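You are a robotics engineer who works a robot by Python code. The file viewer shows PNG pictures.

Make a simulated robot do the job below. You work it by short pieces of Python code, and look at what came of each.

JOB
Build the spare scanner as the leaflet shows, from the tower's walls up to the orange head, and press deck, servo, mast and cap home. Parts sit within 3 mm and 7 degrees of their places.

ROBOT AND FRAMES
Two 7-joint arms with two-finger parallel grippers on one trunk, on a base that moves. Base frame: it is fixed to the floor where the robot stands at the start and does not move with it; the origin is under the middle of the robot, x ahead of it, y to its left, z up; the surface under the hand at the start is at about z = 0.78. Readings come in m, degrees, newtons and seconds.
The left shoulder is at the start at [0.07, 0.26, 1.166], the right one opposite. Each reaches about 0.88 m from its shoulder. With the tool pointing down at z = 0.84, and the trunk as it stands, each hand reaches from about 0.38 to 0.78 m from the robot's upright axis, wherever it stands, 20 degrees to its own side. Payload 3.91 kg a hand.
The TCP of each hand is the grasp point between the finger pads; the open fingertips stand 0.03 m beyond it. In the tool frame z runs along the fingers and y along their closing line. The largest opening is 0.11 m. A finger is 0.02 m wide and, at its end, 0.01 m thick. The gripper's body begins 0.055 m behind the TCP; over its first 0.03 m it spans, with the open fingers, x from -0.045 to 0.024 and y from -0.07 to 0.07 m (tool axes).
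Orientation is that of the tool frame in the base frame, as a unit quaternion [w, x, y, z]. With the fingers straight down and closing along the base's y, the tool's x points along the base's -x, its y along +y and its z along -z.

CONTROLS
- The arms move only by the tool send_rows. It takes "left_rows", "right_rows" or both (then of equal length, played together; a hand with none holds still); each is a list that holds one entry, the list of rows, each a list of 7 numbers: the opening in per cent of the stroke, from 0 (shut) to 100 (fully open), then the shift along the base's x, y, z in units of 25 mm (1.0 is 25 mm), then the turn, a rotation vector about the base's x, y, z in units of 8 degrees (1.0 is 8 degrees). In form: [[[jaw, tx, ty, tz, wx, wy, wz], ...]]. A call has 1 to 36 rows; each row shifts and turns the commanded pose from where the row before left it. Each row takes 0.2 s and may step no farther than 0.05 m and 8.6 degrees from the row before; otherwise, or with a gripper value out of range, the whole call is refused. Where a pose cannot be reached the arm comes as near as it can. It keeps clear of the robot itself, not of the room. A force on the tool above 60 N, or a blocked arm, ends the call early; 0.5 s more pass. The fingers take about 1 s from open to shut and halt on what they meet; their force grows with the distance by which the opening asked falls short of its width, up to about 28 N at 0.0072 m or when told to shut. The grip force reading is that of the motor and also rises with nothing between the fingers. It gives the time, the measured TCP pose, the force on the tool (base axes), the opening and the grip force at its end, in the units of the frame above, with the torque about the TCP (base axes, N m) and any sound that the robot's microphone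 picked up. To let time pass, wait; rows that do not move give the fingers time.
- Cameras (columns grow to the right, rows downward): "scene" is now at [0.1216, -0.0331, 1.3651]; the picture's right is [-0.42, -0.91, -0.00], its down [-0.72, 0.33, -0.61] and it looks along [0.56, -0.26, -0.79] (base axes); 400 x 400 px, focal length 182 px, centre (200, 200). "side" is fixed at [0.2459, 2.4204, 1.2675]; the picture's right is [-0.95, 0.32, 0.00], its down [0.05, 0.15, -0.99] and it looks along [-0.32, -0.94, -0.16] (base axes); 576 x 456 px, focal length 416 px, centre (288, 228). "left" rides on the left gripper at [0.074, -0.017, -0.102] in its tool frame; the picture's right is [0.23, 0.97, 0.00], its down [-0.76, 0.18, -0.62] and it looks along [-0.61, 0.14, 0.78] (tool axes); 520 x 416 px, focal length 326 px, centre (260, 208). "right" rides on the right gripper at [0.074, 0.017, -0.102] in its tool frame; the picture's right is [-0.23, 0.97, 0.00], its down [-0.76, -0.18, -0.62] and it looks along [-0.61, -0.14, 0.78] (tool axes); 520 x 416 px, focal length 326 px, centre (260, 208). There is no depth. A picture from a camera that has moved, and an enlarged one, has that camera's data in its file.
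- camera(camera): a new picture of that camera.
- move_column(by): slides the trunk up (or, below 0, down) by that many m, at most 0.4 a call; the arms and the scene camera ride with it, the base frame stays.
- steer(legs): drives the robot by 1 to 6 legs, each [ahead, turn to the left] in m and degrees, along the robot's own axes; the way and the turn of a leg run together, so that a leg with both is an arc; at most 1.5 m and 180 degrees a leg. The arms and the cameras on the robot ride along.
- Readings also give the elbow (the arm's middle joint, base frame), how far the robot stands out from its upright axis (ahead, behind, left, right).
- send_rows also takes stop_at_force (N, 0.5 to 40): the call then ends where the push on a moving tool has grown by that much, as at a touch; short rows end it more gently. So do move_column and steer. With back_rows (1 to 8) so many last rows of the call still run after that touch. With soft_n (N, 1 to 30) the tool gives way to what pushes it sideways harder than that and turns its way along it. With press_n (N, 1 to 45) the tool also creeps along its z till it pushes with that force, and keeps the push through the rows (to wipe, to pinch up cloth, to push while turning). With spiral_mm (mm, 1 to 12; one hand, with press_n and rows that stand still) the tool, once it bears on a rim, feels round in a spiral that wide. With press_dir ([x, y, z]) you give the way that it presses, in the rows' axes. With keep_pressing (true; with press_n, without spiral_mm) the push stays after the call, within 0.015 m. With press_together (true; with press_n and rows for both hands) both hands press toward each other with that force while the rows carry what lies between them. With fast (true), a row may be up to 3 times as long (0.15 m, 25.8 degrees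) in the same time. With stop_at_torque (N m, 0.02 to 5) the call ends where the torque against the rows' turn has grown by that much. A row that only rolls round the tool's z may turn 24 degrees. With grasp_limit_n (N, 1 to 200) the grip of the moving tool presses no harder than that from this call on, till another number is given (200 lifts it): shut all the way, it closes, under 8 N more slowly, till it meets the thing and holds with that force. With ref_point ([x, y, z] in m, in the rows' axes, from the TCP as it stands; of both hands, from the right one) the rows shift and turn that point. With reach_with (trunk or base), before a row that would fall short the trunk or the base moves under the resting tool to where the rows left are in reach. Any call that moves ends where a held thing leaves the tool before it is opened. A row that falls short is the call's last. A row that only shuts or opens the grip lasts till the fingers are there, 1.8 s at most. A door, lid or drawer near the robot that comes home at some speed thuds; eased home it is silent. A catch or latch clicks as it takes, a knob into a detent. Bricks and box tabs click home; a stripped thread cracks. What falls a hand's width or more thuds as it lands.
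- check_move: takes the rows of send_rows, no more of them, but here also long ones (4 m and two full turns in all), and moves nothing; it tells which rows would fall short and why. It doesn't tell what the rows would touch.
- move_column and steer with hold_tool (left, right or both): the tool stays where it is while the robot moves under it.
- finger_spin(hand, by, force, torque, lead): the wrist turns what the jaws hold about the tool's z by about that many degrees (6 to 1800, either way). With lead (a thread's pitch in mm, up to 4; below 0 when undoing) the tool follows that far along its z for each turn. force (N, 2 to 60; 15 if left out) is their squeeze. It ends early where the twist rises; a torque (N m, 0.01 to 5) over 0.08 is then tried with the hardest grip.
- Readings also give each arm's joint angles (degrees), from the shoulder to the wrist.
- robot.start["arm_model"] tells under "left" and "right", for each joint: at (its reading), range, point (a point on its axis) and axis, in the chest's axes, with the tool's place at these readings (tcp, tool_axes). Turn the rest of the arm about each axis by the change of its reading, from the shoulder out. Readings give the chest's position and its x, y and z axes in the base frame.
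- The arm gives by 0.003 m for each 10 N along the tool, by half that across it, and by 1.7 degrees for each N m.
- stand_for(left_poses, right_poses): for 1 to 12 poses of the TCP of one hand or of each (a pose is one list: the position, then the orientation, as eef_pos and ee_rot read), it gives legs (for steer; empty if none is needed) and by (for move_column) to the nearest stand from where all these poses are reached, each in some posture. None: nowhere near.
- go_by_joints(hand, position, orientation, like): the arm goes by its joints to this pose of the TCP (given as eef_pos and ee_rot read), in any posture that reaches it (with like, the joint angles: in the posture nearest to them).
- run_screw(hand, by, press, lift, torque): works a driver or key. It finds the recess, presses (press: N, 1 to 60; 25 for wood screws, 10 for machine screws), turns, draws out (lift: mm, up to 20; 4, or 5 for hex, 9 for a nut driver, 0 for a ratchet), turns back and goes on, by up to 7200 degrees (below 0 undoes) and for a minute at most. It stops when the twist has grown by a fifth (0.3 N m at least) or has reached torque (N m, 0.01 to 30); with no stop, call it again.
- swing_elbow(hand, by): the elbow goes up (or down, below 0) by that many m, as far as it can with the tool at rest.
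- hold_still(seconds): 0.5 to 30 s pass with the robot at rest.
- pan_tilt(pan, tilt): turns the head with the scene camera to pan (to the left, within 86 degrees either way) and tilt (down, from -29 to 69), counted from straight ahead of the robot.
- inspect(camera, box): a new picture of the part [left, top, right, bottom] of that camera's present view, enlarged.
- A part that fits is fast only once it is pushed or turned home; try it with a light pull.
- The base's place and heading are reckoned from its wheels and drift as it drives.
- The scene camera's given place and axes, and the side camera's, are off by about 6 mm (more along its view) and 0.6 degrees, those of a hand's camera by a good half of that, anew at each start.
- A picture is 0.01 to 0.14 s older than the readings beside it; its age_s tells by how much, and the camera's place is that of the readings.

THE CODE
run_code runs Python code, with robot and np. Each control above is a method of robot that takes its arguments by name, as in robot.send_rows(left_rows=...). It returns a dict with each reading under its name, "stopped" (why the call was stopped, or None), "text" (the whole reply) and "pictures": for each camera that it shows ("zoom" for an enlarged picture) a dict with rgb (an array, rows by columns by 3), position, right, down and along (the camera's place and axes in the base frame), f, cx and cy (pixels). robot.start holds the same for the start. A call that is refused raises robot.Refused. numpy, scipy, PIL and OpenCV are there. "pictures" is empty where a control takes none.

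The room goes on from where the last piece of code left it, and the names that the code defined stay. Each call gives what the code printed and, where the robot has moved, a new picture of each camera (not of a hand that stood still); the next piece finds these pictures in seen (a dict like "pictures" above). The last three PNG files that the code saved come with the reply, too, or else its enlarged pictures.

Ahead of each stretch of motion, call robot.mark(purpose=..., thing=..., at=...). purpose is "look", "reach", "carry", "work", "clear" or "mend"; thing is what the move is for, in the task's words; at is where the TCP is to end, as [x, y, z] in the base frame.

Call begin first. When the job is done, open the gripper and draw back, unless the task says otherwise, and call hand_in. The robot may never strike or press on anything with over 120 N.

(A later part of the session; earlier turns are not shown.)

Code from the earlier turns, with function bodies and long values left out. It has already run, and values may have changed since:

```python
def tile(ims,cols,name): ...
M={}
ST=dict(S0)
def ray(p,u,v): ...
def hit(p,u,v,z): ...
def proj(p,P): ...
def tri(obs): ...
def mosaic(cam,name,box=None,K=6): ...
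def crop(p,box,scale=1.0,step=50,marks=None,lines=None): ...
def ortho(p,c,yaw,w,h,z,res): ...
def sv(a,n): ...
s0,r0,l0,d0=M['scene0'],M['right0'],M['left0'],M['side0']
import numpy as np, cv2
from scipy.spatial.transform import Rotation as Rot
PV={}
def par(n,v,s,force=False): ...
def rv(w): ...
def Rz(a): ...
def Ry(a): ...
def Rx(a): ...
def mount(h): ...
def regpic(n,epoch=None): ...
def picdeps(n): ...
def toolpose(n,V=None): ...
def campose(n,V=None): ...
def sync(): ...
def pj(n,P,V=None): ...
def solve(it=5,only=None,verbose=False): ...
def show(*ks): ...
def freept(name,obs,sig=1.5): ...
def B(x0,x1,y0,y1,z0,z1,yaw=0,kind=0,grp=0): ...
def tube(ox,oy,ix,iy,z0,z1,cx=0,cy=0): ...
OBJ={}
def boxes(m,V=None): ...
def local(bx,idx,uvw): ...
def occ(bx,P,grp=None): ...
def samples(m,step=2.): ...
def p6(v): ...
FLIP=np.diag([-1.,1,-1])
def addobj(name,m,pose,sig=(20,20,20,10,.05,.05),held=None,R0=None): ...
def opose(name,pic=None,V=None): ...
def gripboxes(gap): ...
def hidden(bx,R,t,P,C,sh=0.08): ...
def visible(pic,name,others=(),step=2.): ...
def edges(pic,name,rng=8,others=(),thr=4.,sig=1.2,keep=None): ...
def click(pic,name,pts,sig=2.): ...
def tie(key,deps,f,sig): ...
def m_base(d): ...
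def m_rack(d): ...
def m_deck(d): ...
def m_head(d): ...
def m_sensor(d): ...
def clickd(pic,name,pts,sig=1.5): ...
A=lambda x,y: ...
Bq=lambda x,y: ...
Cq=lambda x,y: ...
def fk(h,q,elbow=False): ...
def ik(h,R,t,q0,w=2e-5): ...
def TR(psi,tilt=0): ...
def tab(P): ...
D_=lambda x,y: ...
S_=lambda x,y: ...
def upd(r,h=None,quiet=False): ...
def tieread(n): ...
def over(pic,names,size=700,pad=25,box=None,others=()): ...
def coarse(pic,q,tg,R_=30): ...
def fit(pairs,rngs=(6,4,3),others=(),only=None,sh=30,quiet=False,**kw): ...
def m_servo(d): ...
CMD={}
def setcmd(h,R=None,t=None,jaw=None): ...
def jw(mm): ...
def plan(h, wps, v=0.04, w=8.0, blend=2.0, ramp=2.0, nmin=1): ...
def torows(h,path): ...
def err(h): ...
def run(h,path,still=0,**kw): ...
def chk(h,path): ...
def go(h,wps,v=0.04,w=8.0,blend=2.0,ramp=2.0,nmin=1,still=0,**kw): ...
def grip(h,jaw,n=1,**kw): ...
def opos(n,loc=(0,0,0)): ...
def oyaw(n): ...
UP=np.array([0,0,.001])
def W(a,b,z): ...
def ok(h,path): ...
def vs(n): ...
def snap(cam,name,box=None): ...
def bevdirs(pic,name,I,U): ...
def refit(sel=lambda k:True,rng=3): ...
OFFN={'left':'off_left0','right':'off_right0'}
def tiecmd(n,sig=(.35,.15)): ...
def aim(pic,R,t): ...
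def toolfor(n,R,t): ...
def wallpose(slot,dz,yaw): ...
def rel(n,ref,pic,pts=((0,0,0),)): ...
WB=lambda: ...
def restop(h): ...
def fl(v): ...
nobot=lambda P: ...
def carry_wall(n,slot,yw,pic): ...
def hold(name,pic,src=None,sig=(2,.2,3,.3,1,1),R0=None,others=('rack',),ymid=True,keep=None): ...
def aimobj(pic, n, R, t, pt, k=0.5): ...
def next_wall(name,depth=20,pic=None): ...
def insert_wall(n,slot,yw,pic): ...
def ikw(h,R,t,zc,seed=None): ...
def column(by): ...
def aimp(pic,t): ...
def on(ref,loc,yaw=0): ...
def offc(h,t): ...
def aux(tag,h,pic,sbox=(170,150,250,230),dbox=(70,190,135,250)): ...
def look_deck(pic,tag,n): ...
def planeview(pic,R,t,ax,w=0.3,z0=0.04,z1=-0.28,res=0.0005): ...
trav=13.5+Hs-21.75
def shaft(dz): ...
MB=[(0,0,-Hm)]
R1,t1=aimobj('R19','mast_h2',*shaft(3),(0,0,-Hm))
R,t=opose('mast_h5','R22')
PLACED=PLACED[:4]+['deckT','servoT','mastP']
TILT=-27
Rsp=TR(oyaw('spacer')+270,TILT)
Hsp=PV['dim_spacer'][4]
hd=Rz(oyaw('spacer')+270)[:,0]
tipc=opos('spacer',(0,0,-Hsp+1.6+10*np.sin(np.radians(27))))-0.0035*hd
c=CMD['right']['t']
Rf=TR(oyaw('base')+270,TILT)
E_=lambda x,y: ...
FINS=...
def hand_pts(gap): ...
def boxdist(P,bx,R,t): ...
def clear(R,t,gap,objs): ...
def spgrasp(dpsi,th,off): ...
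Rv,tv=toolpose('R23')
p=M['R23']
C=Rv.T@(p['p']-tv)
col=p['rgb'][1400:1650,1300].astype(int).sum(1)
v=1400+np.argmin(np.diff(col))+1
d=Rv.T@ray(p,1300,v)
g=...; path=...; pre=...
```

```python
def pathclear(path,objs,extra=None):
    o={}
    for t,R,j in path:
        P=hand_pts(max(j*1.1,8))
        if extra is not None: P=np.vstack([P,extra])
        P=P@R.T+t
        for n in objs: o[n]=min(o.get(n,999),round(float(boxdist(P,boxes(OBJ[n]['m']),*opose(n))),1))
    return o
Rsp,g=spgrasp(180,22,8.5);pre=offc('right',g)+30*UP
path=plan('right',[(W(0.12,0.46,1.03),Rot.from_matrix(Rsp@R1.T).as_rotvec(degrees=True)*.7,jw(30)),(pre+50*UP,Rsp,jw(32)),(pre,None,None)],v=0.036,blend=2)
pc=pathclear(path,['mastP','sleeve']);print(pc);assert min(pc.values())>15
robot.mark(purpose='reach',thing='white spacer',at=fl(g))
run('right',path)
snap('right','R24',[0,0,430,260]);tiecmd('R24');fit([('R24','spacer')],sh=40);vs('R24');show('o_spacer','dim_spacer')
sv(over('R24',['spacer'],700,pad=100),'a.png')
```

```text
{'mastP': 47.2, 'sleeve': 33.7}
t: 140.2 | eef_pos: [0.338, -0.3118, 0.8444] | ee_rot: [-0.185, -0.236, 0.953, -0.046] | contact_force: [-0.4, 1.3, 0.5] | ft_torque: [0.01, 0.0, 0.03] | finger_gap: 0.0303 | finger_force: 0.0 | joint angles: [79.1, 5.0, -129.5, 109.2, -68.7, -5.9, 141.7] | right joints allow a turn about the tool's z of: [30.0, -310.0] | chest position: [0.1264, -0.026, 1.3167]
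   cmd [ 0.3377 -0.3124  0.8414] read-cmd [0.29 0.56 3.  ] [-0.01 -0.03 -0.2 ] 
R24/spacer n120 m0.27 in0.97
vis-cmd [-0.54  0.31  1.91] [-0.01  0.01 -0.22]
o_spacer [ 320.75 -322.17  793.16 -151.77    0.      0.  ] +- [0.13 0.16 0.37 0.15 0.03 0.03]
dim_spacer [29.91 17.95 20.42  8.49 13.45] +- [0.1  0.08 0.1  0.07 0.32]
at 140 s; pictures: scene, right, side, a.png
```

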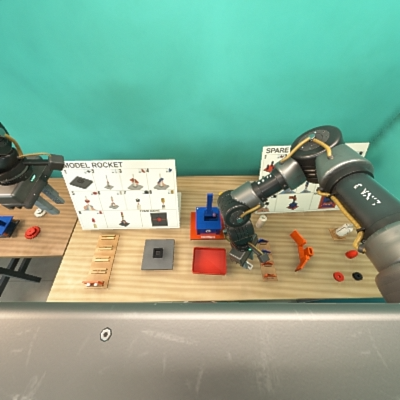

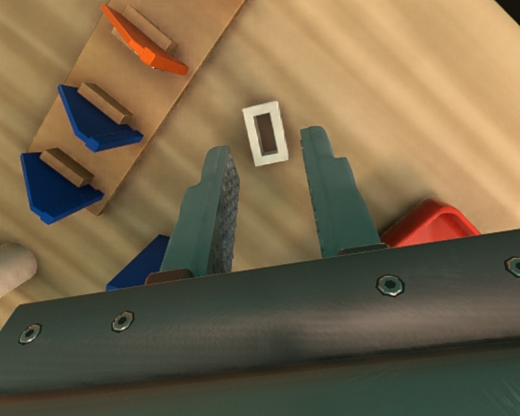

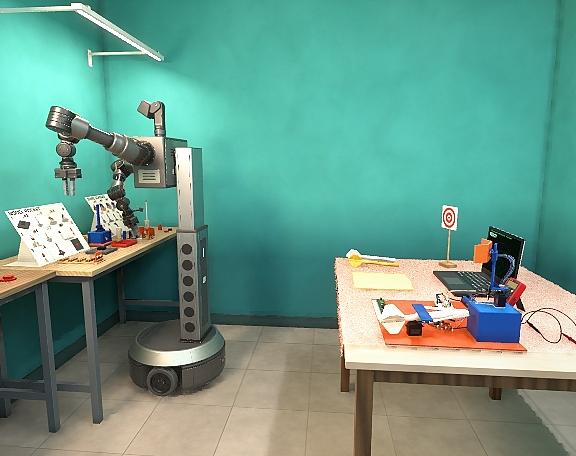

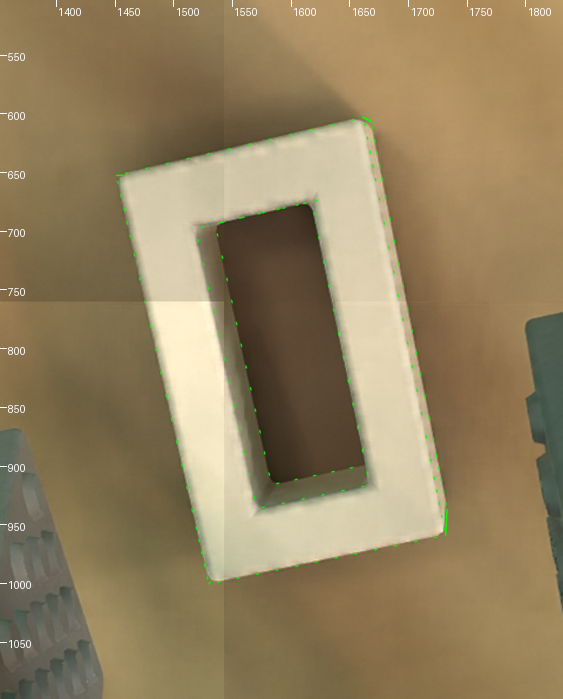

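```python
Hsp=PV['dim_spacer'][4]
Rsp,g=spgrasp(180,22,8.5);g1=aimp('R24',g)+0.4*UP
run('right',plan('right',[(g1,Rsp,jw(29))],v=0.014)+[(g1,Rsp,0.)],still=1)
snap('right','R25',[180,60,350,200]);tiecmd('R25');solve(2)
R0p=FLIP@Ry(-22)
hold('spacer','R25',sig=(1,.2,2,.3,.5,.7),R0=R0p);vs('R25')
assert 0.015<ST['right_finger_gap']<0.019
def onmast(dz,yaw=0):
    Rm,tm=opose('mastP');return Rm@Rz(yaw),opos('mastP',(0,0,dz))
def heldpts(n):
    P=[]
    for b in boxes(OBJ[n]['m']):
        G=np.meshgrid(*[np.linspace(-b[3+i],b[3+i],int(b[3+i]/2)+2) for i in range(3)]);P.append(np.stack(G,-1).reshape(-1,3)@Rz(b[6]).T+b[:3])
    R,t=p6(PV['o_'+n]);return (np.vstack(P)/1000@R.T+t)@OBJ[n]['R0'].T
Rg,tg=toolfor('spacer_h',*onmast(Hsp+3.5));tg=offc('right',tg);c=CMD['right']['t']
path=plan('right',[(c+90*UP,None,None),(W(0.075,0.52,tg[2]+0.022),Rg,None),(tg+22*UP,None,None),(tg,None,None)],v=0.036,blend=1.3)
pc=pathclear(path[:-3],['mastP','sleeve'],heldpts('spacer_h'));print(pc);assert min(pc.values())>9 and ok('right',path)
robot.mark(purpose='carry',thing='white spacer, down the mast',at=fl(tg-129*UP))
run('right',path,still=1)
snap('right','R26',[130,30,390,240]);tiecmd('R26')
addobj('spacer_h2','spacer',PV['o_spacer_h'],(.3,.1,.5,.2,.3,.7),held='right',R0=R0p)
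aux('26','right','R26',sbox=(170,160,250,245),dbox=(70,185,135,250))
fit([(p,n) for p in('R26','S26','D26') for n in('base','deckT','mastP','spacer_h2')],others=PLACED,sh=18)
vs('R26');show('o_spacer_h2','dim_spacer');rel('spacer_h2','mastP','R26',[(0,0,-Hsp)])
tile([over('R26',['spacer_h2','mastP'],700,pad=40,others=PLACED),crop(M['S26'],[1200,1080,1340,1260],3.5),crop(M['D26'],[540,1160,630,1250],5)],3,'a.png')
```

```text
t: 142.4 | eef_pos: [0.3387, -0.3149, 0.8144] | ee_rot: [-0.186, -0.24, 0.952, -0.047] | contact_force: [0.1, 0.4, -0.3] | mean force: [0.33, -0.26, 0.34] | ft_torque: [-0.01, -0.01, -0.02] | finger_gap: 0.0174 | finger_force: 28.4 | joint angles: [75.6, 4.5, -131.1, 103.7, -67.3, -7.4, 137.6] | right joints allow a turn about the tool's z of: [30.0, -310.0] | chest position: [0.1264, -0.0261, 1.3167]
   cmd [ 0.3387 -0.3131  0.8114] read-cmd [ 0.01 -1.75  3.03] [-0.06  0.09  0.07] 
R25/spacer_h n86 m0.16 in0.92
o_spacer_h [-19.45  -0.03 -20.41 179.96   0.11  -0.08] +- [0.08 0.05 0.38 0.13 0.2  0.24]
vis-cmd [-0.12 -0.84  2.17] [-0.03  0.03  0.  ]
{'mastP': 23.8, 'sleeve': 11.3}
t: 146.3 | eef_pos: [0.5482, -0.2338, 1.0621] | ee_rot: [-0.162, -0.539, 0.82, -0.107] | contact_force: [0.3, -0.4, -0.2] | ft_torque: [0.02, 0.0, -0.01] | finger_gap: 0.0174 | finger_force: 28.5 | joint angles: [112.6, -19.8, -125.9, 86.1, -71.7, 28.3, 95.9] | right joints allow a turn about the tool's z of: [80.0, -40.0] | chest position: [0.1269, -0.0257, 1.3173]
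   cmd [ 0.5478 -0.2344  1.0598] read-cmd [0.43 0.63 2.31] [-0.19  0.19  0.13] 
R26/base n34 m0.20 in1.00; R26/deckT n131 m0.18 in0.98; R26/mastP n45 m0.32 in1.00; R26/spacer_h2 n86 m0.24 in0.87; S26/base n127 m0.22 in0.92; S26/deckT n239 m0.26 in0.99; S26/mastP n123 m0.33 in0.99; S26/spacer_h2 n54 m0.21 in0.98; D26/base n211 m0.20 in0.98; D26/deckT n237 m0.14 in0.99; D26/mastP n161 m0.25 in0.99; D26/spacer_h2 n37 m0.64 in0.86
vis-cmd [0.53 0.06 2.22] [-0.15  0.11  0.08]
o_spacer_h2 [-19.46  -0.04 -20.46 179.98   0.13  -0.16] +- [0.07 0.04 0.24 0.11 0.17 0.22]
dim_spacer [29.96 17.96 20.41  8.52 13.54] +- [0.06 0.06 0.06 0.05 0.2 ]
rel spacer_h2 in mastP yaw 0.01 lean [-0.09  0.04] [-0.49  0.33  3.86]
at 146 s; pictures: scene, right, side, a.png
```

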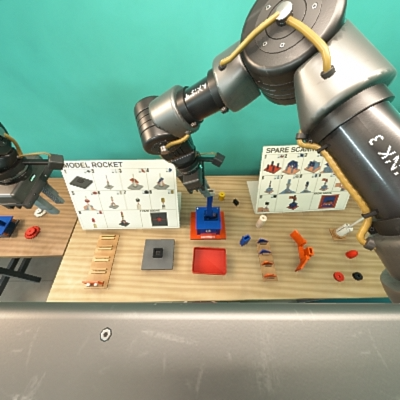

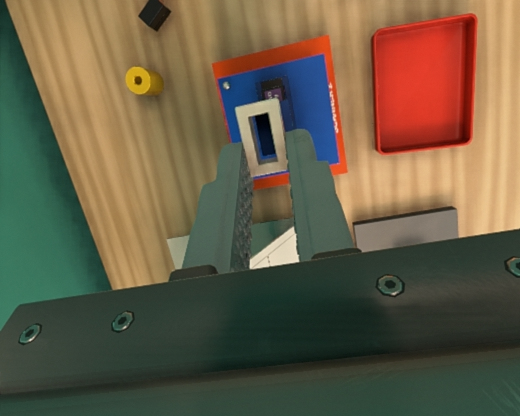

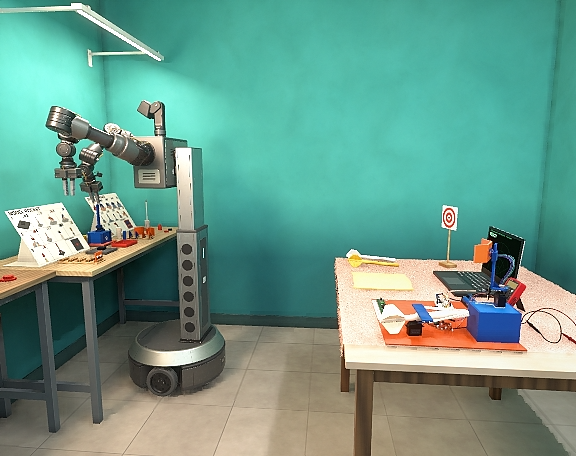

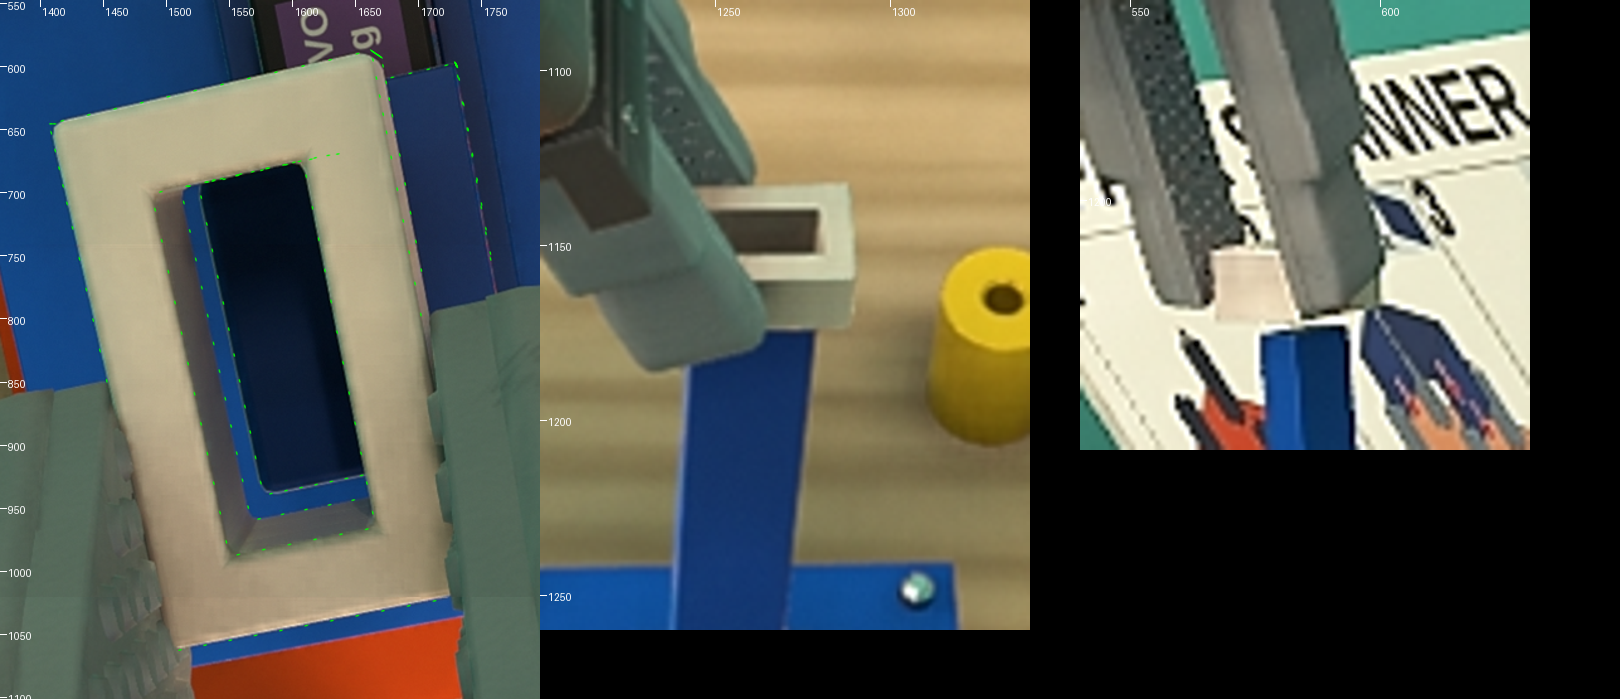

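```python
R1,t1=aimobj('R26','spacer_h2',*onmast(Hsp+3),(0,0,-Hsp));AX=opose('mastP')[0][:,2]/1000
print((t1-CMD['right']['t'])*1000,AX*1000)
ds=[0,.7,1.7,3,4.7,7,10.5,15,20]+list(np.arange(30,121,10))+[124.5,127,128.5]
path=[(t1-d*AX,R1,0.) for d in ds]
assert ok('right',path)
r=run('right',path,stop_at_force=3.5)
if r['stopped']: restop('right')
snap('right','R27',[90,0,430,260]);tiecmd('R27')
addobj('spacer_h3','spacer',PV['o_spacer_h2'],(.3,.1,.5,.2,.3,.7),held='right',R0=R0p)
aux('27','right','R27',sbox=(170,160,250,245),dbox=(70,185,135,250))
fit([('R27','deckT'),('R27','base')]+[(p,n) for p in('S27','D27') for n in('base','deckT','spacer_h3')],others=PLACED+['spacer_h3'],sh=24)
vs('R27');rel('spacer_h3','mastP','R27',[(0,0,-Hsp)])
tile([crop(M['S27'],[1130,1080,1370,1400],2),crop(M['D27'],[510,1160,690,1420],2.5)],2,'a.png')
```

```text
[-0.5219 -0.3123 -0.8596] [0.     0.0013 1.    ]
t: 148.1 | eef_pos: [0.5476, -0.2345, 1.0561] | ee_rot: [-0.162, -0.539, 0.82, -0.107] | contact_force: [0.9, 0.0, 0.5] | ft_torque: [-0.01, -0.03, -0.02] | finger_gap: 0.0174 | finger_force: 28.1 | joint angles: [111.9, -19.8, -126.0, 86.1, -71.7, 27.6, 96.2] | right joints allow a turn about the tool's z of: [80.0, -50.0] | chest position: [0.1265, -0.0258, 1.3173] | stopped in row 7 (right hand): the force on the tool changed by as much as was asked; the commanded pose now lies on the row's line, as far along as the tool got
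   cmd [ 0.5472 -0.2349  0.9304] read-cmd [  0.36   0.41 125.67] [-0.17  0.21  0.1 ] STOPPED: stopped in row 7 (right hand): the force on the tool changed by as much as was asked; the commanded pose now lies on the row's line, as far along as the tool got
R27/deckT n131 m0.19 in0.98; R27/base n34 m0.19 in1.00; S27/base n130 m0.20 in0.88; S27/deckT n242 m0.27 in0.98; S27/spacer_h3 n54 m0.15 in0.98; D27/base n211 m0.20 in0.98; D27/deckT n237 m0.14 in0.99; D27/spacer_h3 n33 m0.40 in1.00
vis-cmd [ 0.17 -0.12  2.65] [-0.13  0.17  0.06]
rel spacer_h3 in mastP yaw 0.03 lean [-0.33  0.09] [ 0.48 -0.27 -1.47]
at 148 s; pictures: scene, right, side, a.png
```

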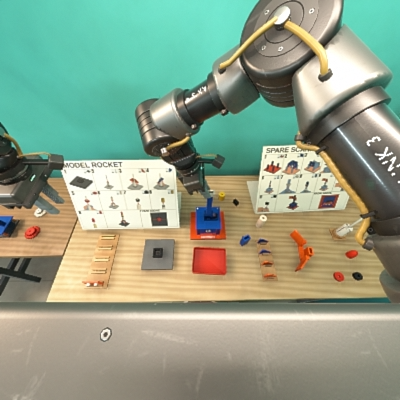

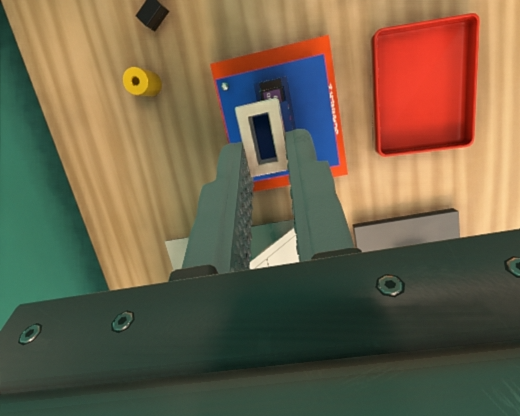

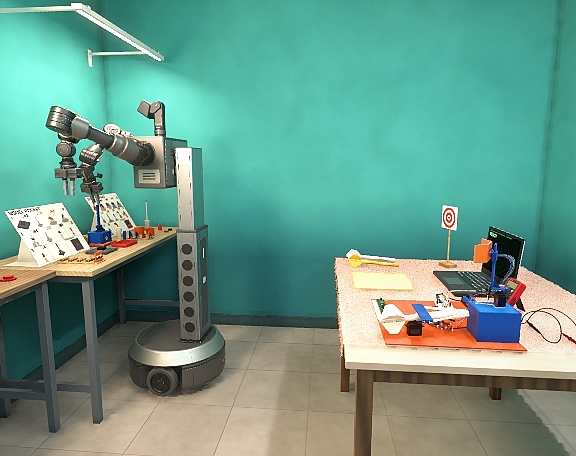

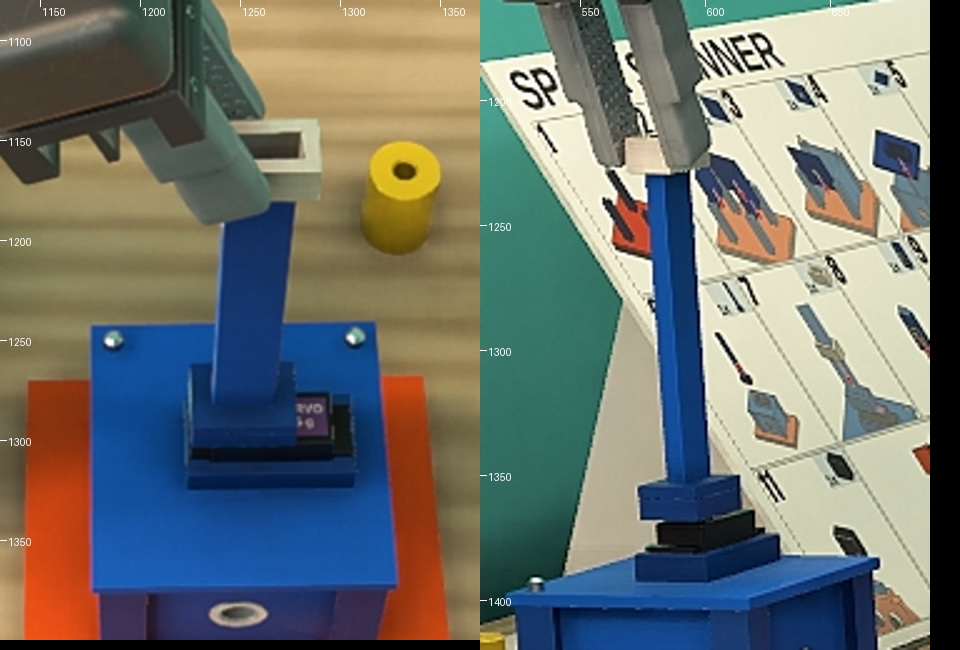

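```python
fit([('R27','spacer_h3'),('R27','mastP'),('S27','mastP'),('D27','mastP')],others=PLACED+['spacer_h3'],sh=0)
vs('R27');rel('spacer_h3','mastP','R27',[(0,0,-Hsp)]);rel('spacer_h2','mastP','R26',[(0,0,-Hsp)]);show('o_spacer_h3','o_mastP')
tile([crop(M['R27'],[1450,640,1700,1020],2.2),over('R27',['spacer_h3','mastP'],836,box=[1450,640,1700,1020],others=PLACED)],2,'a.png')
```

```text
R27/spacer_h3 n79 m0.23 in0.87; R27/mastP n54 m0.49 in0.98; S27/mastP n127 m0.37 in0.99; D27/mastP n133 m0.25 in0.98
vis-cmd [0.26 0.02 2.57] [-0.16  0.19  0.06]
rel spacer_h3 in mastP yaw 0.02 lean [-0.03  0.21] [ 0.24 -0.27 -1.45]
rel spacer_h2 in mastP yaw -0.03 lean [-0.04  0.05] [-0.49  0.33  3.85]
o_spacer_h3 [-19.47  -0.04 -20.43 180.01   0.24  -0.25] +- [0.07 0.04 0.22 0.12 0.19 0.22]
o_mastP [ 540.07 -252.79 1024.33 -113.41   -0.08    0.01] +- [0.12 0.13 0.18 0.11 0.04 0.03]
at 148 s; pictures: a.png
```

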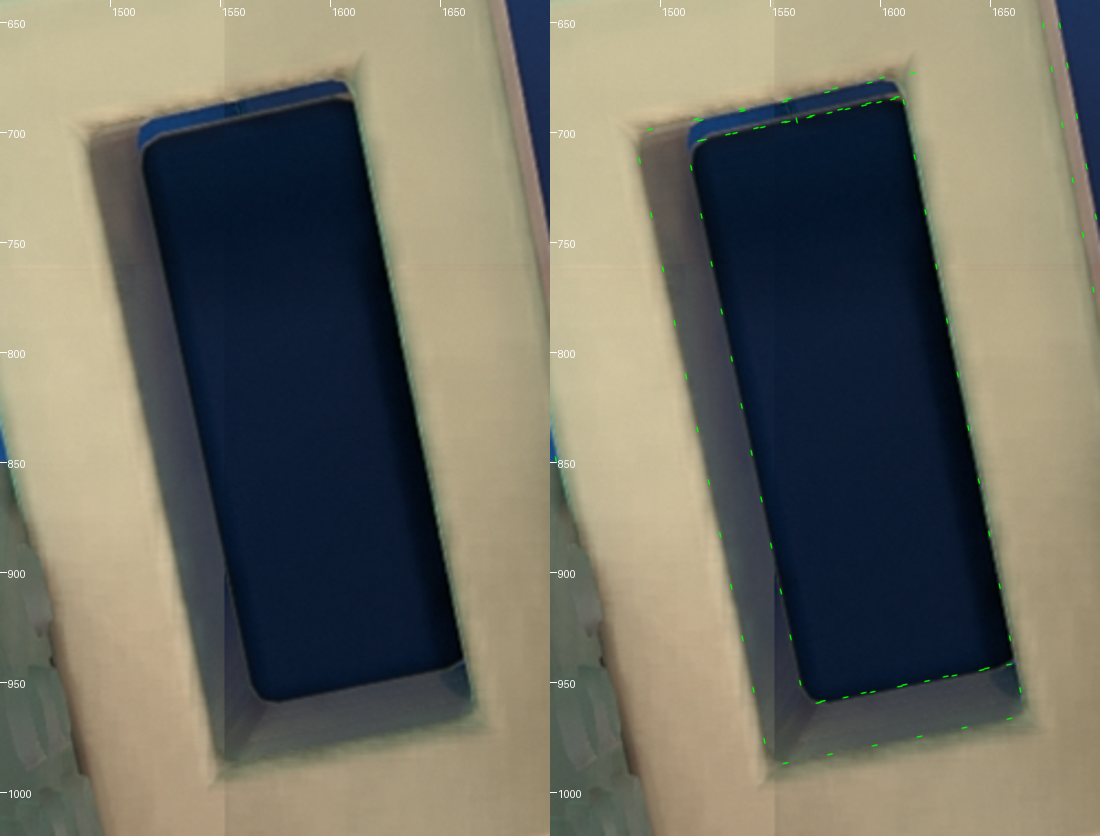

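```python
Rm=opose('mastP')[0];AX=Rm[:,2]/1000
t1=CMD['right']['t']+Rm@np.array([-.27,.25,0])/1000
ds=[0,.4,1.2,2.5,4.5,7.5,12,19]+list(np.arange(28,119,10))+[121.5,123.5,124.3]
path=[(t1-d*AX,R1,0.) for d in ds]
assert ok('right',path)
def restop_line(h,t1,AX):
    old=OFFN[h];z=ST[h+'_eef_pos'][2]-PV[old][2]/1000;CMD[h]['t']=t1+AX*(z-t1[2])/AX[2];restop(h)
r=run('right',path,stop_at_force=4)
if r['stopped']: restop_line('right',t1,AX)
snap('right','R28',[90,0,430,260]);tiecmd('R28')
addobj('spacer_h4','spacer',PV['o_spacer_h3'],(.3,.1,.5,.2,.3,.7),held='right',R0=R0p)
aux('28','right','R28',sbox=(170,160,250,245),dbox=(70,185,135,250))
fit([('R28','deckT'),('R28','base')]+[(p,n) for p in('S28','D28') for n in('base','deckT','spacer_h4')],others=PLACED+['spacer_h4'],sh=24)
vs('R28');rel('spacer_h4','mastP','R28',[(0,0,-Hsp)])
tile([crop(M['S28'],[1130,1080,1370,1400],2),crop(M['D28'],[510,1160,690,1420],2.5)],2,'a.png')
```

```text
t: 154.6 | eef_pos: [0.5481, -0.2345, 0.9345] | ee_rot: [-0.162, -0.539, 0.82, -0.107] | contact_force: [0.8, -0.6, 1.2] | ft_torque: [0.04, 0.01, 0.0] | finger_gap: 0.0174 | finger_force: 27.8 | joint angles: [93.5, -21.6, -130.3, 74.6, -73.1, 15.4, 92.6] | right joints allow a turn about the tool's z of: [80.0, -260.0] | chest position: [0.1259, -0.0269, 1.3154]
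   cmd [ 0.5476 -0.2349  0.9298] read-cmd [0.53 0.44 4.74] [-0.17  0.21  0.1 ] 
R28/deckT n121 m0.21 in0.98; R28/base n24 m0.14 in1.00; S28/base n121 m0.20 in0.86; S28/deckT n159 m0.20 in0.99; S28/spacer_h4 n39 m0.12 in1.00; D28/base n206 m0.19 in0.98; D28/deckT n236 m0.15 in0.99; D28/spacer_h4 n35 m0.39 in0.97
vis-cmd [0.   0.07 3.93] [-0.17  0.14  0.06]
rel spacer_h4 in mastP yaw 0.02 lean [0.15 0.14] [   0.02   -0.25 -124.75]
at 155 s; pictures: scene, right, side, a.png
```

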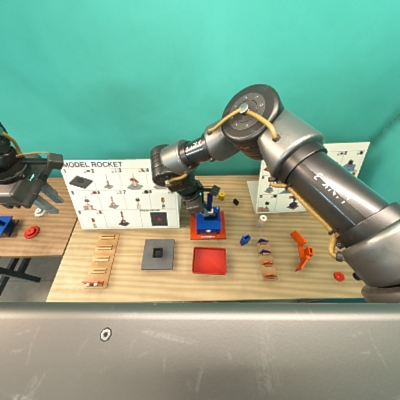

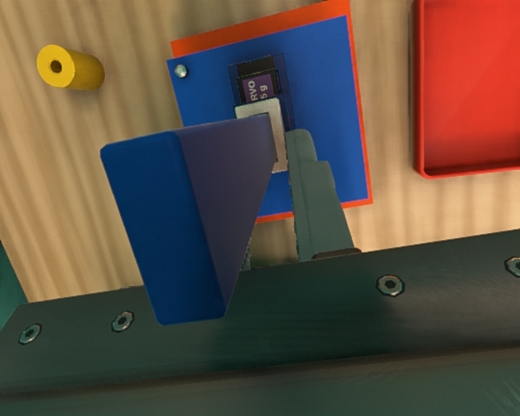

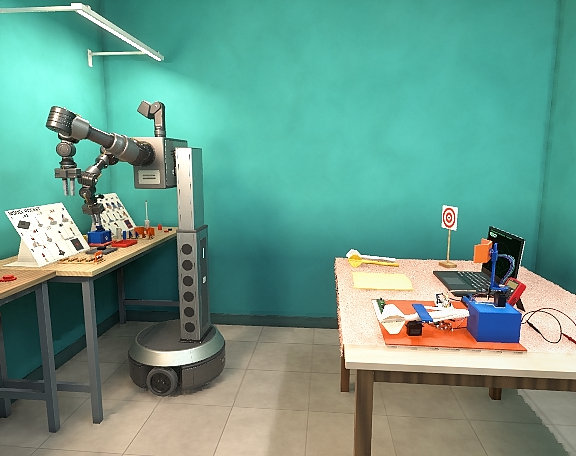

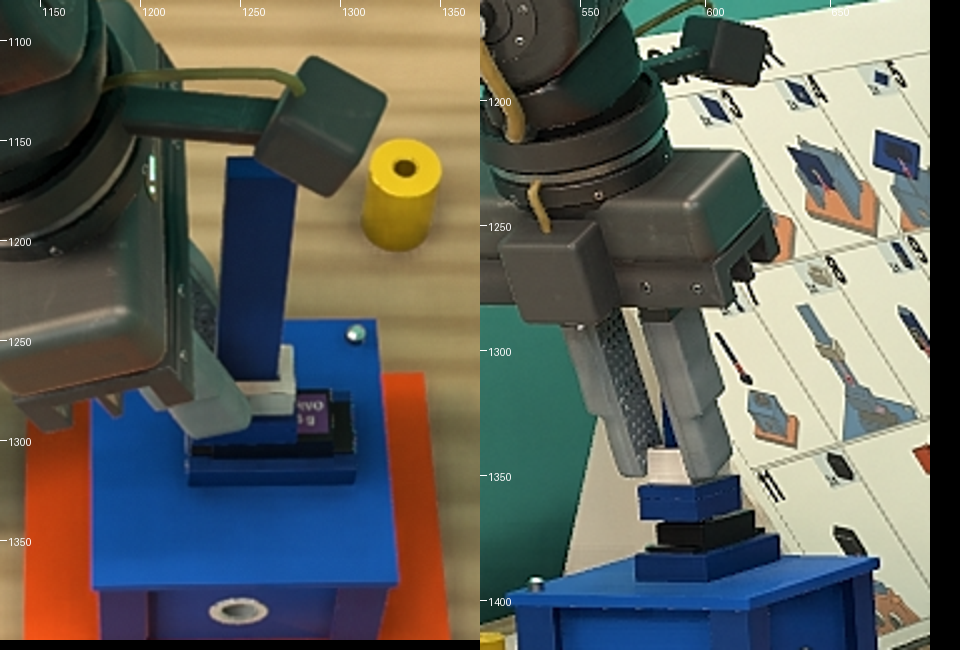

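```python
c=CMD['right']['t']
Rsl=TR(oyaw('sleeve')-90);g=opos('sleeve',(0,0,6))
print(clear(Rsl,g,44,['base','deckT','mastP']))
g1=offc('right',g)
path=plan('right',[(c+165*UP,None,None),(W(0.13,0.53,c[2]+0.15),Rsl,jw(44)),(g1+70*UP,None,None),(g1,None,None)],v=0.038,blend=1.3)
print(pathclear(path[5:],['mastP']),pathclear(path[:-3],['sleeve']),len(path))
print(np.array([tab(p[0]) for p in path]))
print(ok('right',path))
```

```text
{'base': 49.7, 'deckT': 62.3, 'mastP': 96.8, 'fins': 16.2}
{'mastP': 30.0} {'sleeve': 22.2} 23
[[-0.007  0.596  0.93 ]
 [-0.007  0.596  0.943]
 [-0.007  0.596  0.978]
 [-0.007  0.596  1.015]
 [-0.007  0.596  1.052]
 [-0.005  0.595  1.085]
 [ 0.006  0.589  1.093]
 [ 0.022  0.582  1.092]
 [ 0.038  0.574  1.09 ]
 [ 0.054  0.567  1.088]
 [ 0.069  0.559  1.086]
 [ 0.085  0.552  1.085]
 [ 0.101  0.544  1.083]
 [ 0.117  0.536  1.081]
 [ 0.13   0.53   1.071]
 [ 0.137  0.526  1.038]
 [ 0.144  0.523  1.002]
 [ 0.15   0.52   0.965]
 [ 0.157  0.517  0.929]
 [ 0.16   0.516  0.893]
 [ 0.16   0.516  0.857]
 [ 0.16   0.516  0.845]
 [ 0.16   0.516  0.844]]
True
at 155 s; pictures: scene, side
```

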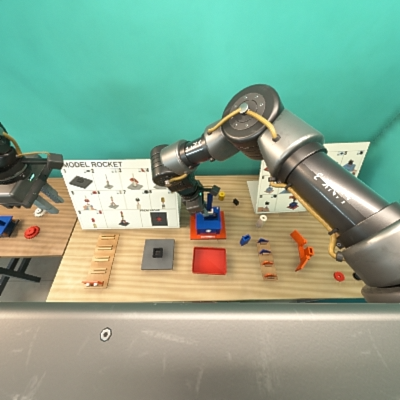

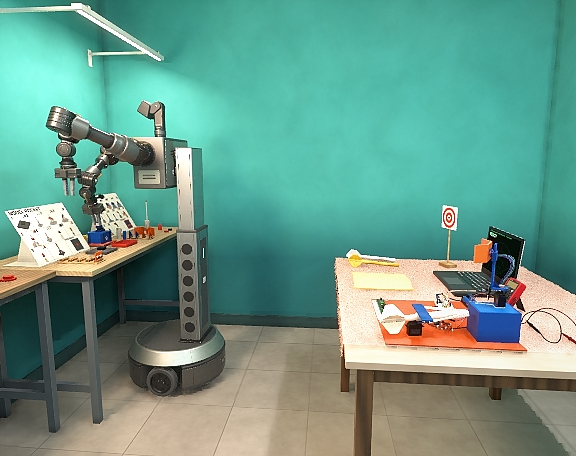

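```python
robot.mark(purpose='clear',thing='white spacer',at=fl(c+165*UP))
run('right',[(c-0.8*UP,R1,0.),(c-0.8*UP,R1,jw(34))])
addobj('spacerP','spacer',[*(opos('mastP',(0,0,-126+Hsp))*1000),oyaw('mastP')],(.5,.5,2,1,.3,.3));PLACED.append('spacerP')
path=plan('right',[(c+165*UP,None,None),(W(0.14,0.526,c[2]+0.15),Rsl,jw(48)),(g1+80*UP,None,None),(g1,None,None)],v=0.038,blend=1.3)
robot.mark(purpose='reach',thing='blue sleeve with the camera board',at=fl(g))
run('right',path,still=1)
snap('right','R29',[90,0,430,260]);tiecmd('R29');fit([('R29','sleeve')],sh=40);vs('R29');show('dim_sleeve')
Rv,tv=toolpose('R29');Rs,ts=opose('sleeve');print('tcp in sleeve',Rs.T@(tv-ts)*1000)
sv(over('R29',['sleeve'],700,pad=100),'a.png')
```

```text
t: 155.5 | eef_pos: [0.5469, -0.2355, 0.9321] | ee_rot: [-0.162, -0.539, 0.82, -0.107] | contact_force: [-0.9, -0.4, 1.0] | ft_torque: [-0.05, -0.01, -0.02] | finger_gap: 0.0341 | finger_force: 0.1 | joint angles: [93.4, -21.5, -130.3, 74.8, -73.1, 15.2, 92.8] | right joints allow a turn about the tool's z of: [80.0, -260.0] | chest position: [0.1257, -0.0271, 1.3154]
   cmd [ 0.5476 -0.2349  0.929 ] read-cmd [-0.67 -0.56  3.14] [-0.17  0.21  0.1 ] 
t: 160.5 | eef_pos: [0.4079, -0.3547, 0.8474] | ee_rot: [-0.001, -0.02, 1.0, 0.001] | contact_force: [-0.5, -0.7, 0.0] | ft_torque: [-0.01, 0.02, 0.01] | finger_gap: 0.048 | finger_force: 0.2 | joint angles: [80.0, 22.1, -123.4, 110.9, -57.4, -21.2, 148.4] | right joints allow a turn about the tool's z of: [20.0, -320.0] | chest position: [0.1266, -0.0263, 1.3164]
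   cmd [ 0.4067 -0.3548  0.8442] read-cmd [1.21 0.1  3.23] [0.11 0.12 0.07] 
R29/sleeve n95 m0.47 in0.88
vis-cmd [0.61 0.23 2.89] [ 0.1   0.04 -0.04]
dim_sleeve [29.7  17.92 20.29  8.4  61.9 ] +- [0.06 0.09 0.09 0.1  0.15]
tcp in sleeve [ 0.3426 -0.5057  5.4701]
at 161 s; pictures: scene, right, side, a.png
```

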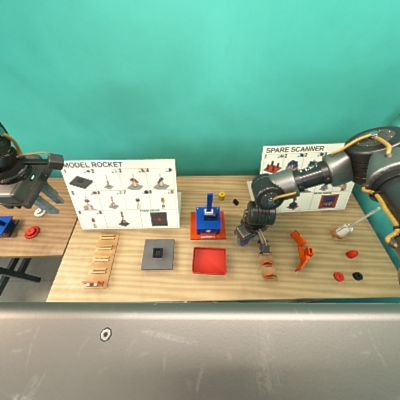

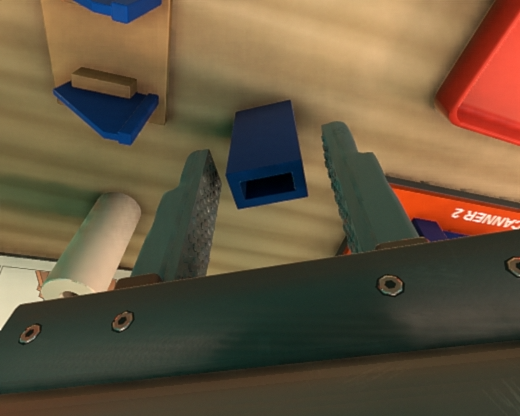

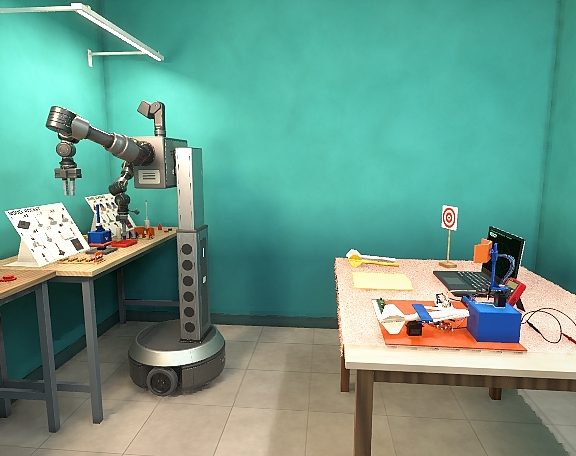

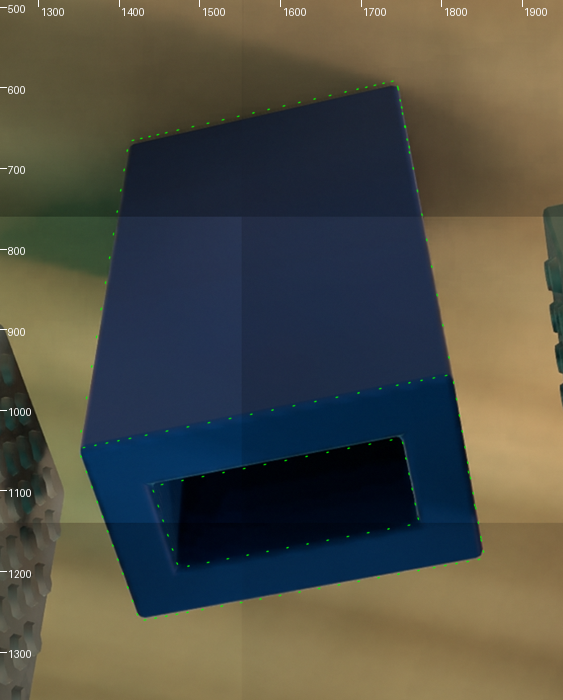

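```python
grip('right',0.,still=1)
snap('right','R30',[180,60,350,250]);tiecmd('R30')
def same(a,b,s=(.15,.05)):
    def f(V):
        Ra,ta=toolpose(a,V);Rb,tb=toolpose(b,V);E=Ra@Rb.T
        return np.r_[(ta-tb)*1000/s[0],np.degrees([E[2,1],E[0,2],E[1,0]])/s[1]]
    tie('same'+a+b,['pic_'+a,'pic_'+b],f,1)
same('R29','R30');solve(2)
hold('sleeve','R30',sig=(1,.2,2,.3,.4,.5));vs('R30')
assert 0.027<ST['right_finger_gap']<0.031
Hsl=PV['dim_sleeve'][4]
Rg,tg=toolfor('sleeve_h',*onmast(Hsl+3.5));tg=offc('right',tg);c=CMD['right']['t']
path=plan('right',[(c+75*UP,None,None),(W(0.10,0.55,tg[2]+0.022),[0,0,100],None),(tg+22*UP,Rg,None),(tg,None,None)],v=0.036,blend=1.3)
pc=pathclear(path[:-3],['mastP'],heldpts('sleeve_h'));print(pc,len(path));assert min(pc.values())>9 and ok('right',path+[(tg-115*UP,Rg,0)])
robot.mark(purpose='carry',thing='blue sleeve, down the mast',at=fl(tg-116*UP))
run('right',path,still=2)
snap('right','R31',[130,0,390,240]);tiecmd('R31')
addobj('sleeve_h2','sleeve',PV['o_sleeve_h'],(.3,.1,.5,.2,.3,.7),held='right')
aux('31','right','R31',sbox=(170,150,250,245),dbox=(70,180,135,250))
fit([(p,n) for p in('R31','S31','D31') for n in('base','deckT','mastP','spacerP','sleeve_h2')],others=PLACED,sh=18)
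vs('R31');show('o_sleeve_h2','dim_sleeve');rel('sleeve_h2','mastP','R31',[(0,0,-Hsl)]);rel('spacerP','mastP','R31',[(0,0,-Hsp)])
tile([over('R31',['sleeve_h2','mastP'],700,pad=40,others=PLACED),crop(M['S31'],[1180,1040,1360,1340],2.3),crop(M['D31'],[530,1120,640,1250],4)],3,'a.png')
```

```text
t: 161.5 | eef_pos: [0.4081, -0.355, 0.8477] | ee_rot: [0.0, -0.018, 1.0, 0.002] | contact_force: [-0.5, 1.0, -1.0] | mean force: [0.06, -0.18, -0.07] | ft_torque: [0.03, -0.03, 0.03] | finger_gap: 0.0293 | finger_force: 27.9 | joint angles: [80.1, 22.1, -123.4, 110.9, -57.5, -21.2, 148.4] | right joints allow a turn about the tool's z of: [20.0, -320.0] | chest position: [0.1266, -0.0264, 1.3164]
   cmd [ 0.4067 -0.3548  0.8442] read-cmd [ 1.41 -0.2   3.53] [ 0.23  0.   -0.16] 
R30/sleeve_h n73 m0.16 in0.84
o_sleeve_h [-0.4   0.03 -5.48 90.04 -0.1  -0.17] +- [0.14 0.06 0.21 0.13 0.07 0.08]
vis-cmd [0.63 0.07 2.9 ] [ 0.1   0.03 -0.1 ]
{'mastP': 22.4} 26
t: 167.2 | eef_pos: [0.5387, -0.2512, 1.0955] | ee_rot: [0.004, 0.979, -0.204, 0.004] | contact_force: [-0.2, -0.2, 0.2] | mean force: [-0.13, 0.05, 0.06] | ft_torque: [0.02, -0.02, 0.0] | finger_gap: 0.0293 | finger_force: 28.2 | joint angles: [112.8, 2.4, -113.8, 104.0, -63.0, 16.4, 9.4] | right joints allow a turn about the tool's z of: [160.0, -190.0] | chest position: [0.1259, -0.0274, 1.3162]
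   cmd [ 0.5395 -0.2525  1.0921] read-cmd [-0.76  1.26  3.43] [-0.29 -0.26 -0.09] 
R31/base n19 m0.13 in1.00; R31/deckT n126 m0.39 in0.79; R31/mastP n99 m0.70 in0.86; R31/spacerP n94 m0.23 in0.91; R31/sleeve_h2 n59 m0.22 in0.95; S31/base n126 m0.18 in0.89; S31/deckT n246 m0.20 in0.98; S31/mastP n112 m0.39 in0.99; S31/spacerP n96 m0.38 in0.97; S31/sleeve_h2 n54 m0.31 in0.94; D31/base n202 m0.19 in0.98; D31/deckT n237 m0.14 in0.99; D31/mastP n135 m0.33 in0.99; D31/spacerP n93 m0.29 in0.99; D31/sleeve_h2 n56 m0.27 in0.98
vis-cmd [-0.76  0.62  3.3 ] [-0.18 -0.16 -0.05]
o_sleeve_h2 [-0.68  0.04 -5.14 90.07 -0.04 -0.33] +- [0.11 0.05 0.17 0.11 0.06 0.08]
dim_sleeve [29.66 17.99 20.32  8.34 61.7 ] +- [0.05 0.08 0.07 0.09 0.13]
rel sleeve_h2 in mastP yaw -0.03 lean [-0.19 -0.04] [ 0.03 -0.91  4.14]
rel spacerP in mastP yaw 0.13 lean [-0.07  0.23] [   0.01   -0.18 -125.27]
at 167 s; pictures: scene, right, side, a.png
```

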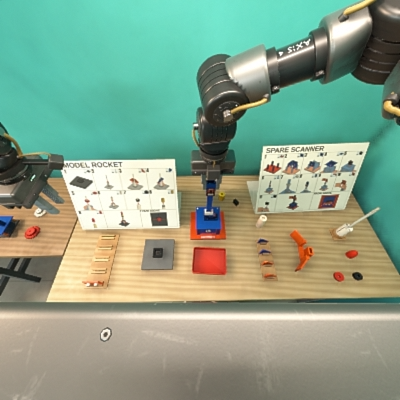

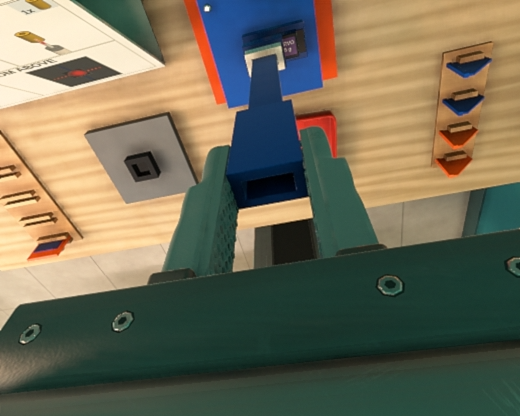

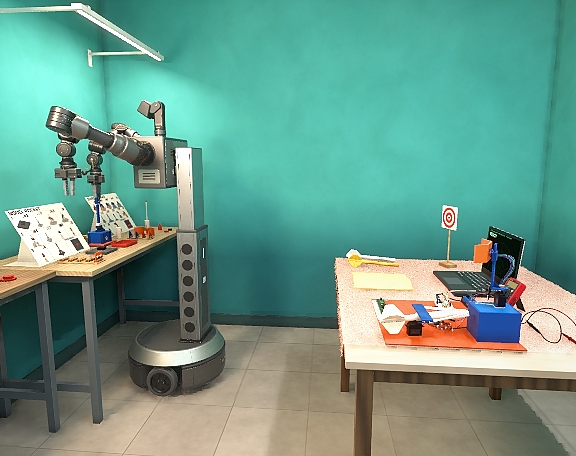

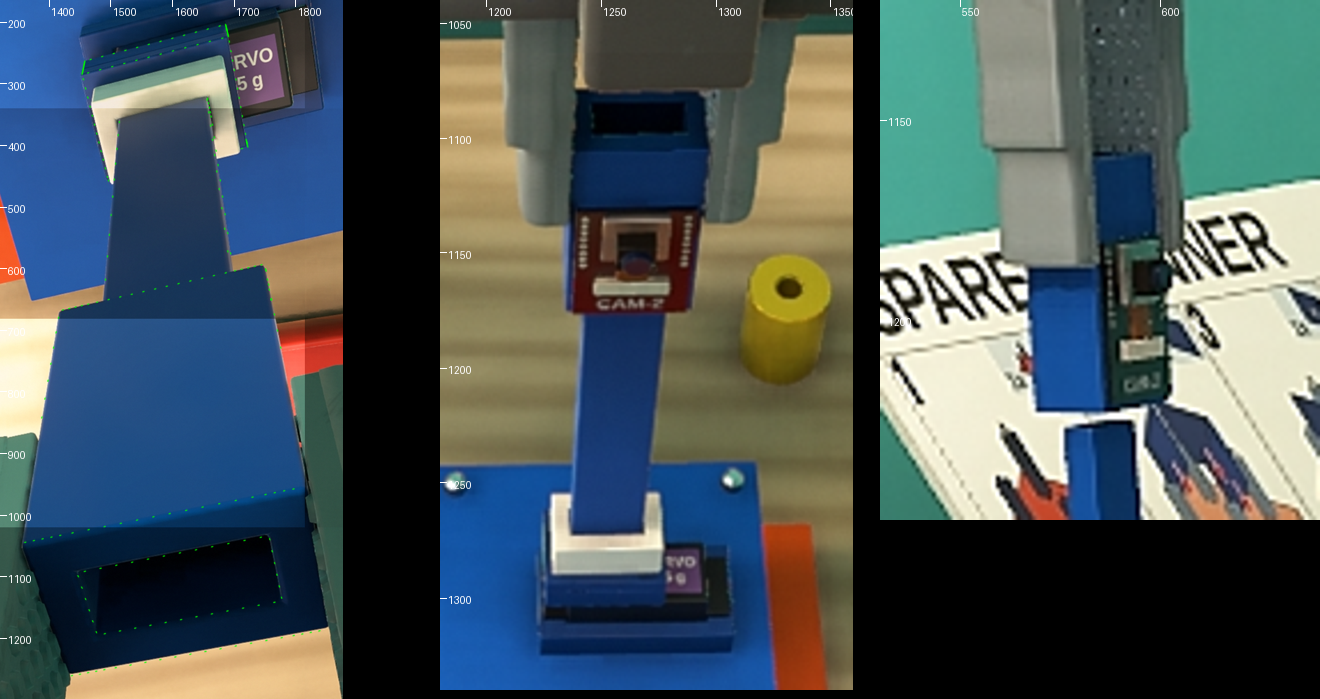

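```python
def relv(n,ref,pic,pt):
    R,t=opose(n,pic);Rb,tb=opose(ref,pic);return Rb.T@(R@np.array(pt)/1000+t-tb)*1000
def measure(h,pic,n,prev,refs,box=(130,0,390,240),sig=(.3,.1,.4,.2,.3,.5),sbox=(170,150,250,245),sh=18,tc=True):
    snap(h,pic,list(box))
    if tc: tiecmd(pic)
    if n!=prev: addobj(n,OBJ[prev]['m'],PV['o_'+prev],sig,held=h,R0=OBJ[prev]['R0'])
    aux(pic,h,pic,sbox=sbox,dbox=(70,180,135,250))
    fit([(p,m) for p in(pic,'S'+pic,'D'+pic) for m in list(refs)+[n]],others=PLACED,sh=sh,quiet=True);vs(pic)
R1,t1=aimobj('R31','sleeve_h2',*onmast(Hsl+3),(0,0,-Hsl));AX=opose('mastP')[0][:,2]/1000
d=t1-CMD['right']['t'];t1[:2]-=0.15*d[:2];print(d*1000)
r=run('right',[(t1-d*AX,R1,0.) for d in(0,1,2.3,3.3,3.7)],stop_at_force=3.5)
if r['stopped']: restop('right')
measure('right','R32','sleeve_h2','sleeve_h2',['base','deckT','mastP','spacerP'],sh=12)
e=relv('sleeve_h2','mastP','R32',(0,0,-Hsl));rel('sleeve_h2','mastP','R32',[(0,0,-Hsl)])
assert abs(e[:2]).max()<0.8 and not r['stopped']
Rm=opose('mastP')[0];t1=CMD['right']['t']-0.85*Rm@np.r_[e[:2],0]/1000
trav=e[2]-relv('spacerP','mastP','R32',(0,0,0))[2]
ds=[0.2,1,2.3,4.3,7.5,12,19]+list(np.linspace(28,trav-8,9))+[trav-3.5,trav-1,trav]
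r=run('right',[(t1-d*AX,R1,0.) for d in ds],stop_at_force=4)
if r['stopped']: restop_line('right',t1,AX)
measure('right','R33','sleeve_h3','sleeve_h2',['base','deckT'],box=(90,0,430,260),sh=24)
rel('sleeve_h3','mastP','R33',[(0,0,-Hsl)]);rel('sleeve_h3','spacerP','R33',[(0,0,-Hsl)])
tile([crop(M['SR33'],[1130,1080,1370,1400],2),crop(M['DR33'],[510,1160,690,1420],2.5)],2,'a.png')
```

```text
[ 0.7145 -0.4591 -1.1365]
t: 168.6 | eef_pos: [0.5391, -0.2526, 1.0918] | ee_rot: [0.004, 0.979, -0.204, 0.004] | contact_force: [0.6, 0.1, -0.3] | ft_torque: [-0.02, 0.0, 0.0] | finger_gap: 0.0293 | finger_force: 28.0 | joint angles: [112.4, 2.4, -114.1, 103.6, -62.9, 16.1, 9.1] | right joints allow a turn about the tool's z of: [160.0, -190.0] | chest position: [0.1259, -0.0279, 1.3162]
   cmd [ 0.5401 -0.2529  1.0872] read-cmd [-0.96  0.26  4.56] [-0.39 -0.15 -0.1 ] 
vis-cmd [-0.4  -0.39  4.13] [-0.29 -0.12 -0.09]
rel sleeve_h2 in mastP yaw -0.08 lean [-0.19 -0.07] [0.9  0.64 0.22]
Traceback (most recent call last):
  File "code67", line 16, in <module>
    assert abs(e[:2]).max()<0.8 and not r['stopped']
           ^^^^^^^^^^^^^^^^^^^^^^^^^^^^^^^^^^^^^^^^^
AssertionError
at 169 s; pictures: scene, right, side, 1404_zoom.png, 1405_zoom.png, 1407_zoom.png
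```

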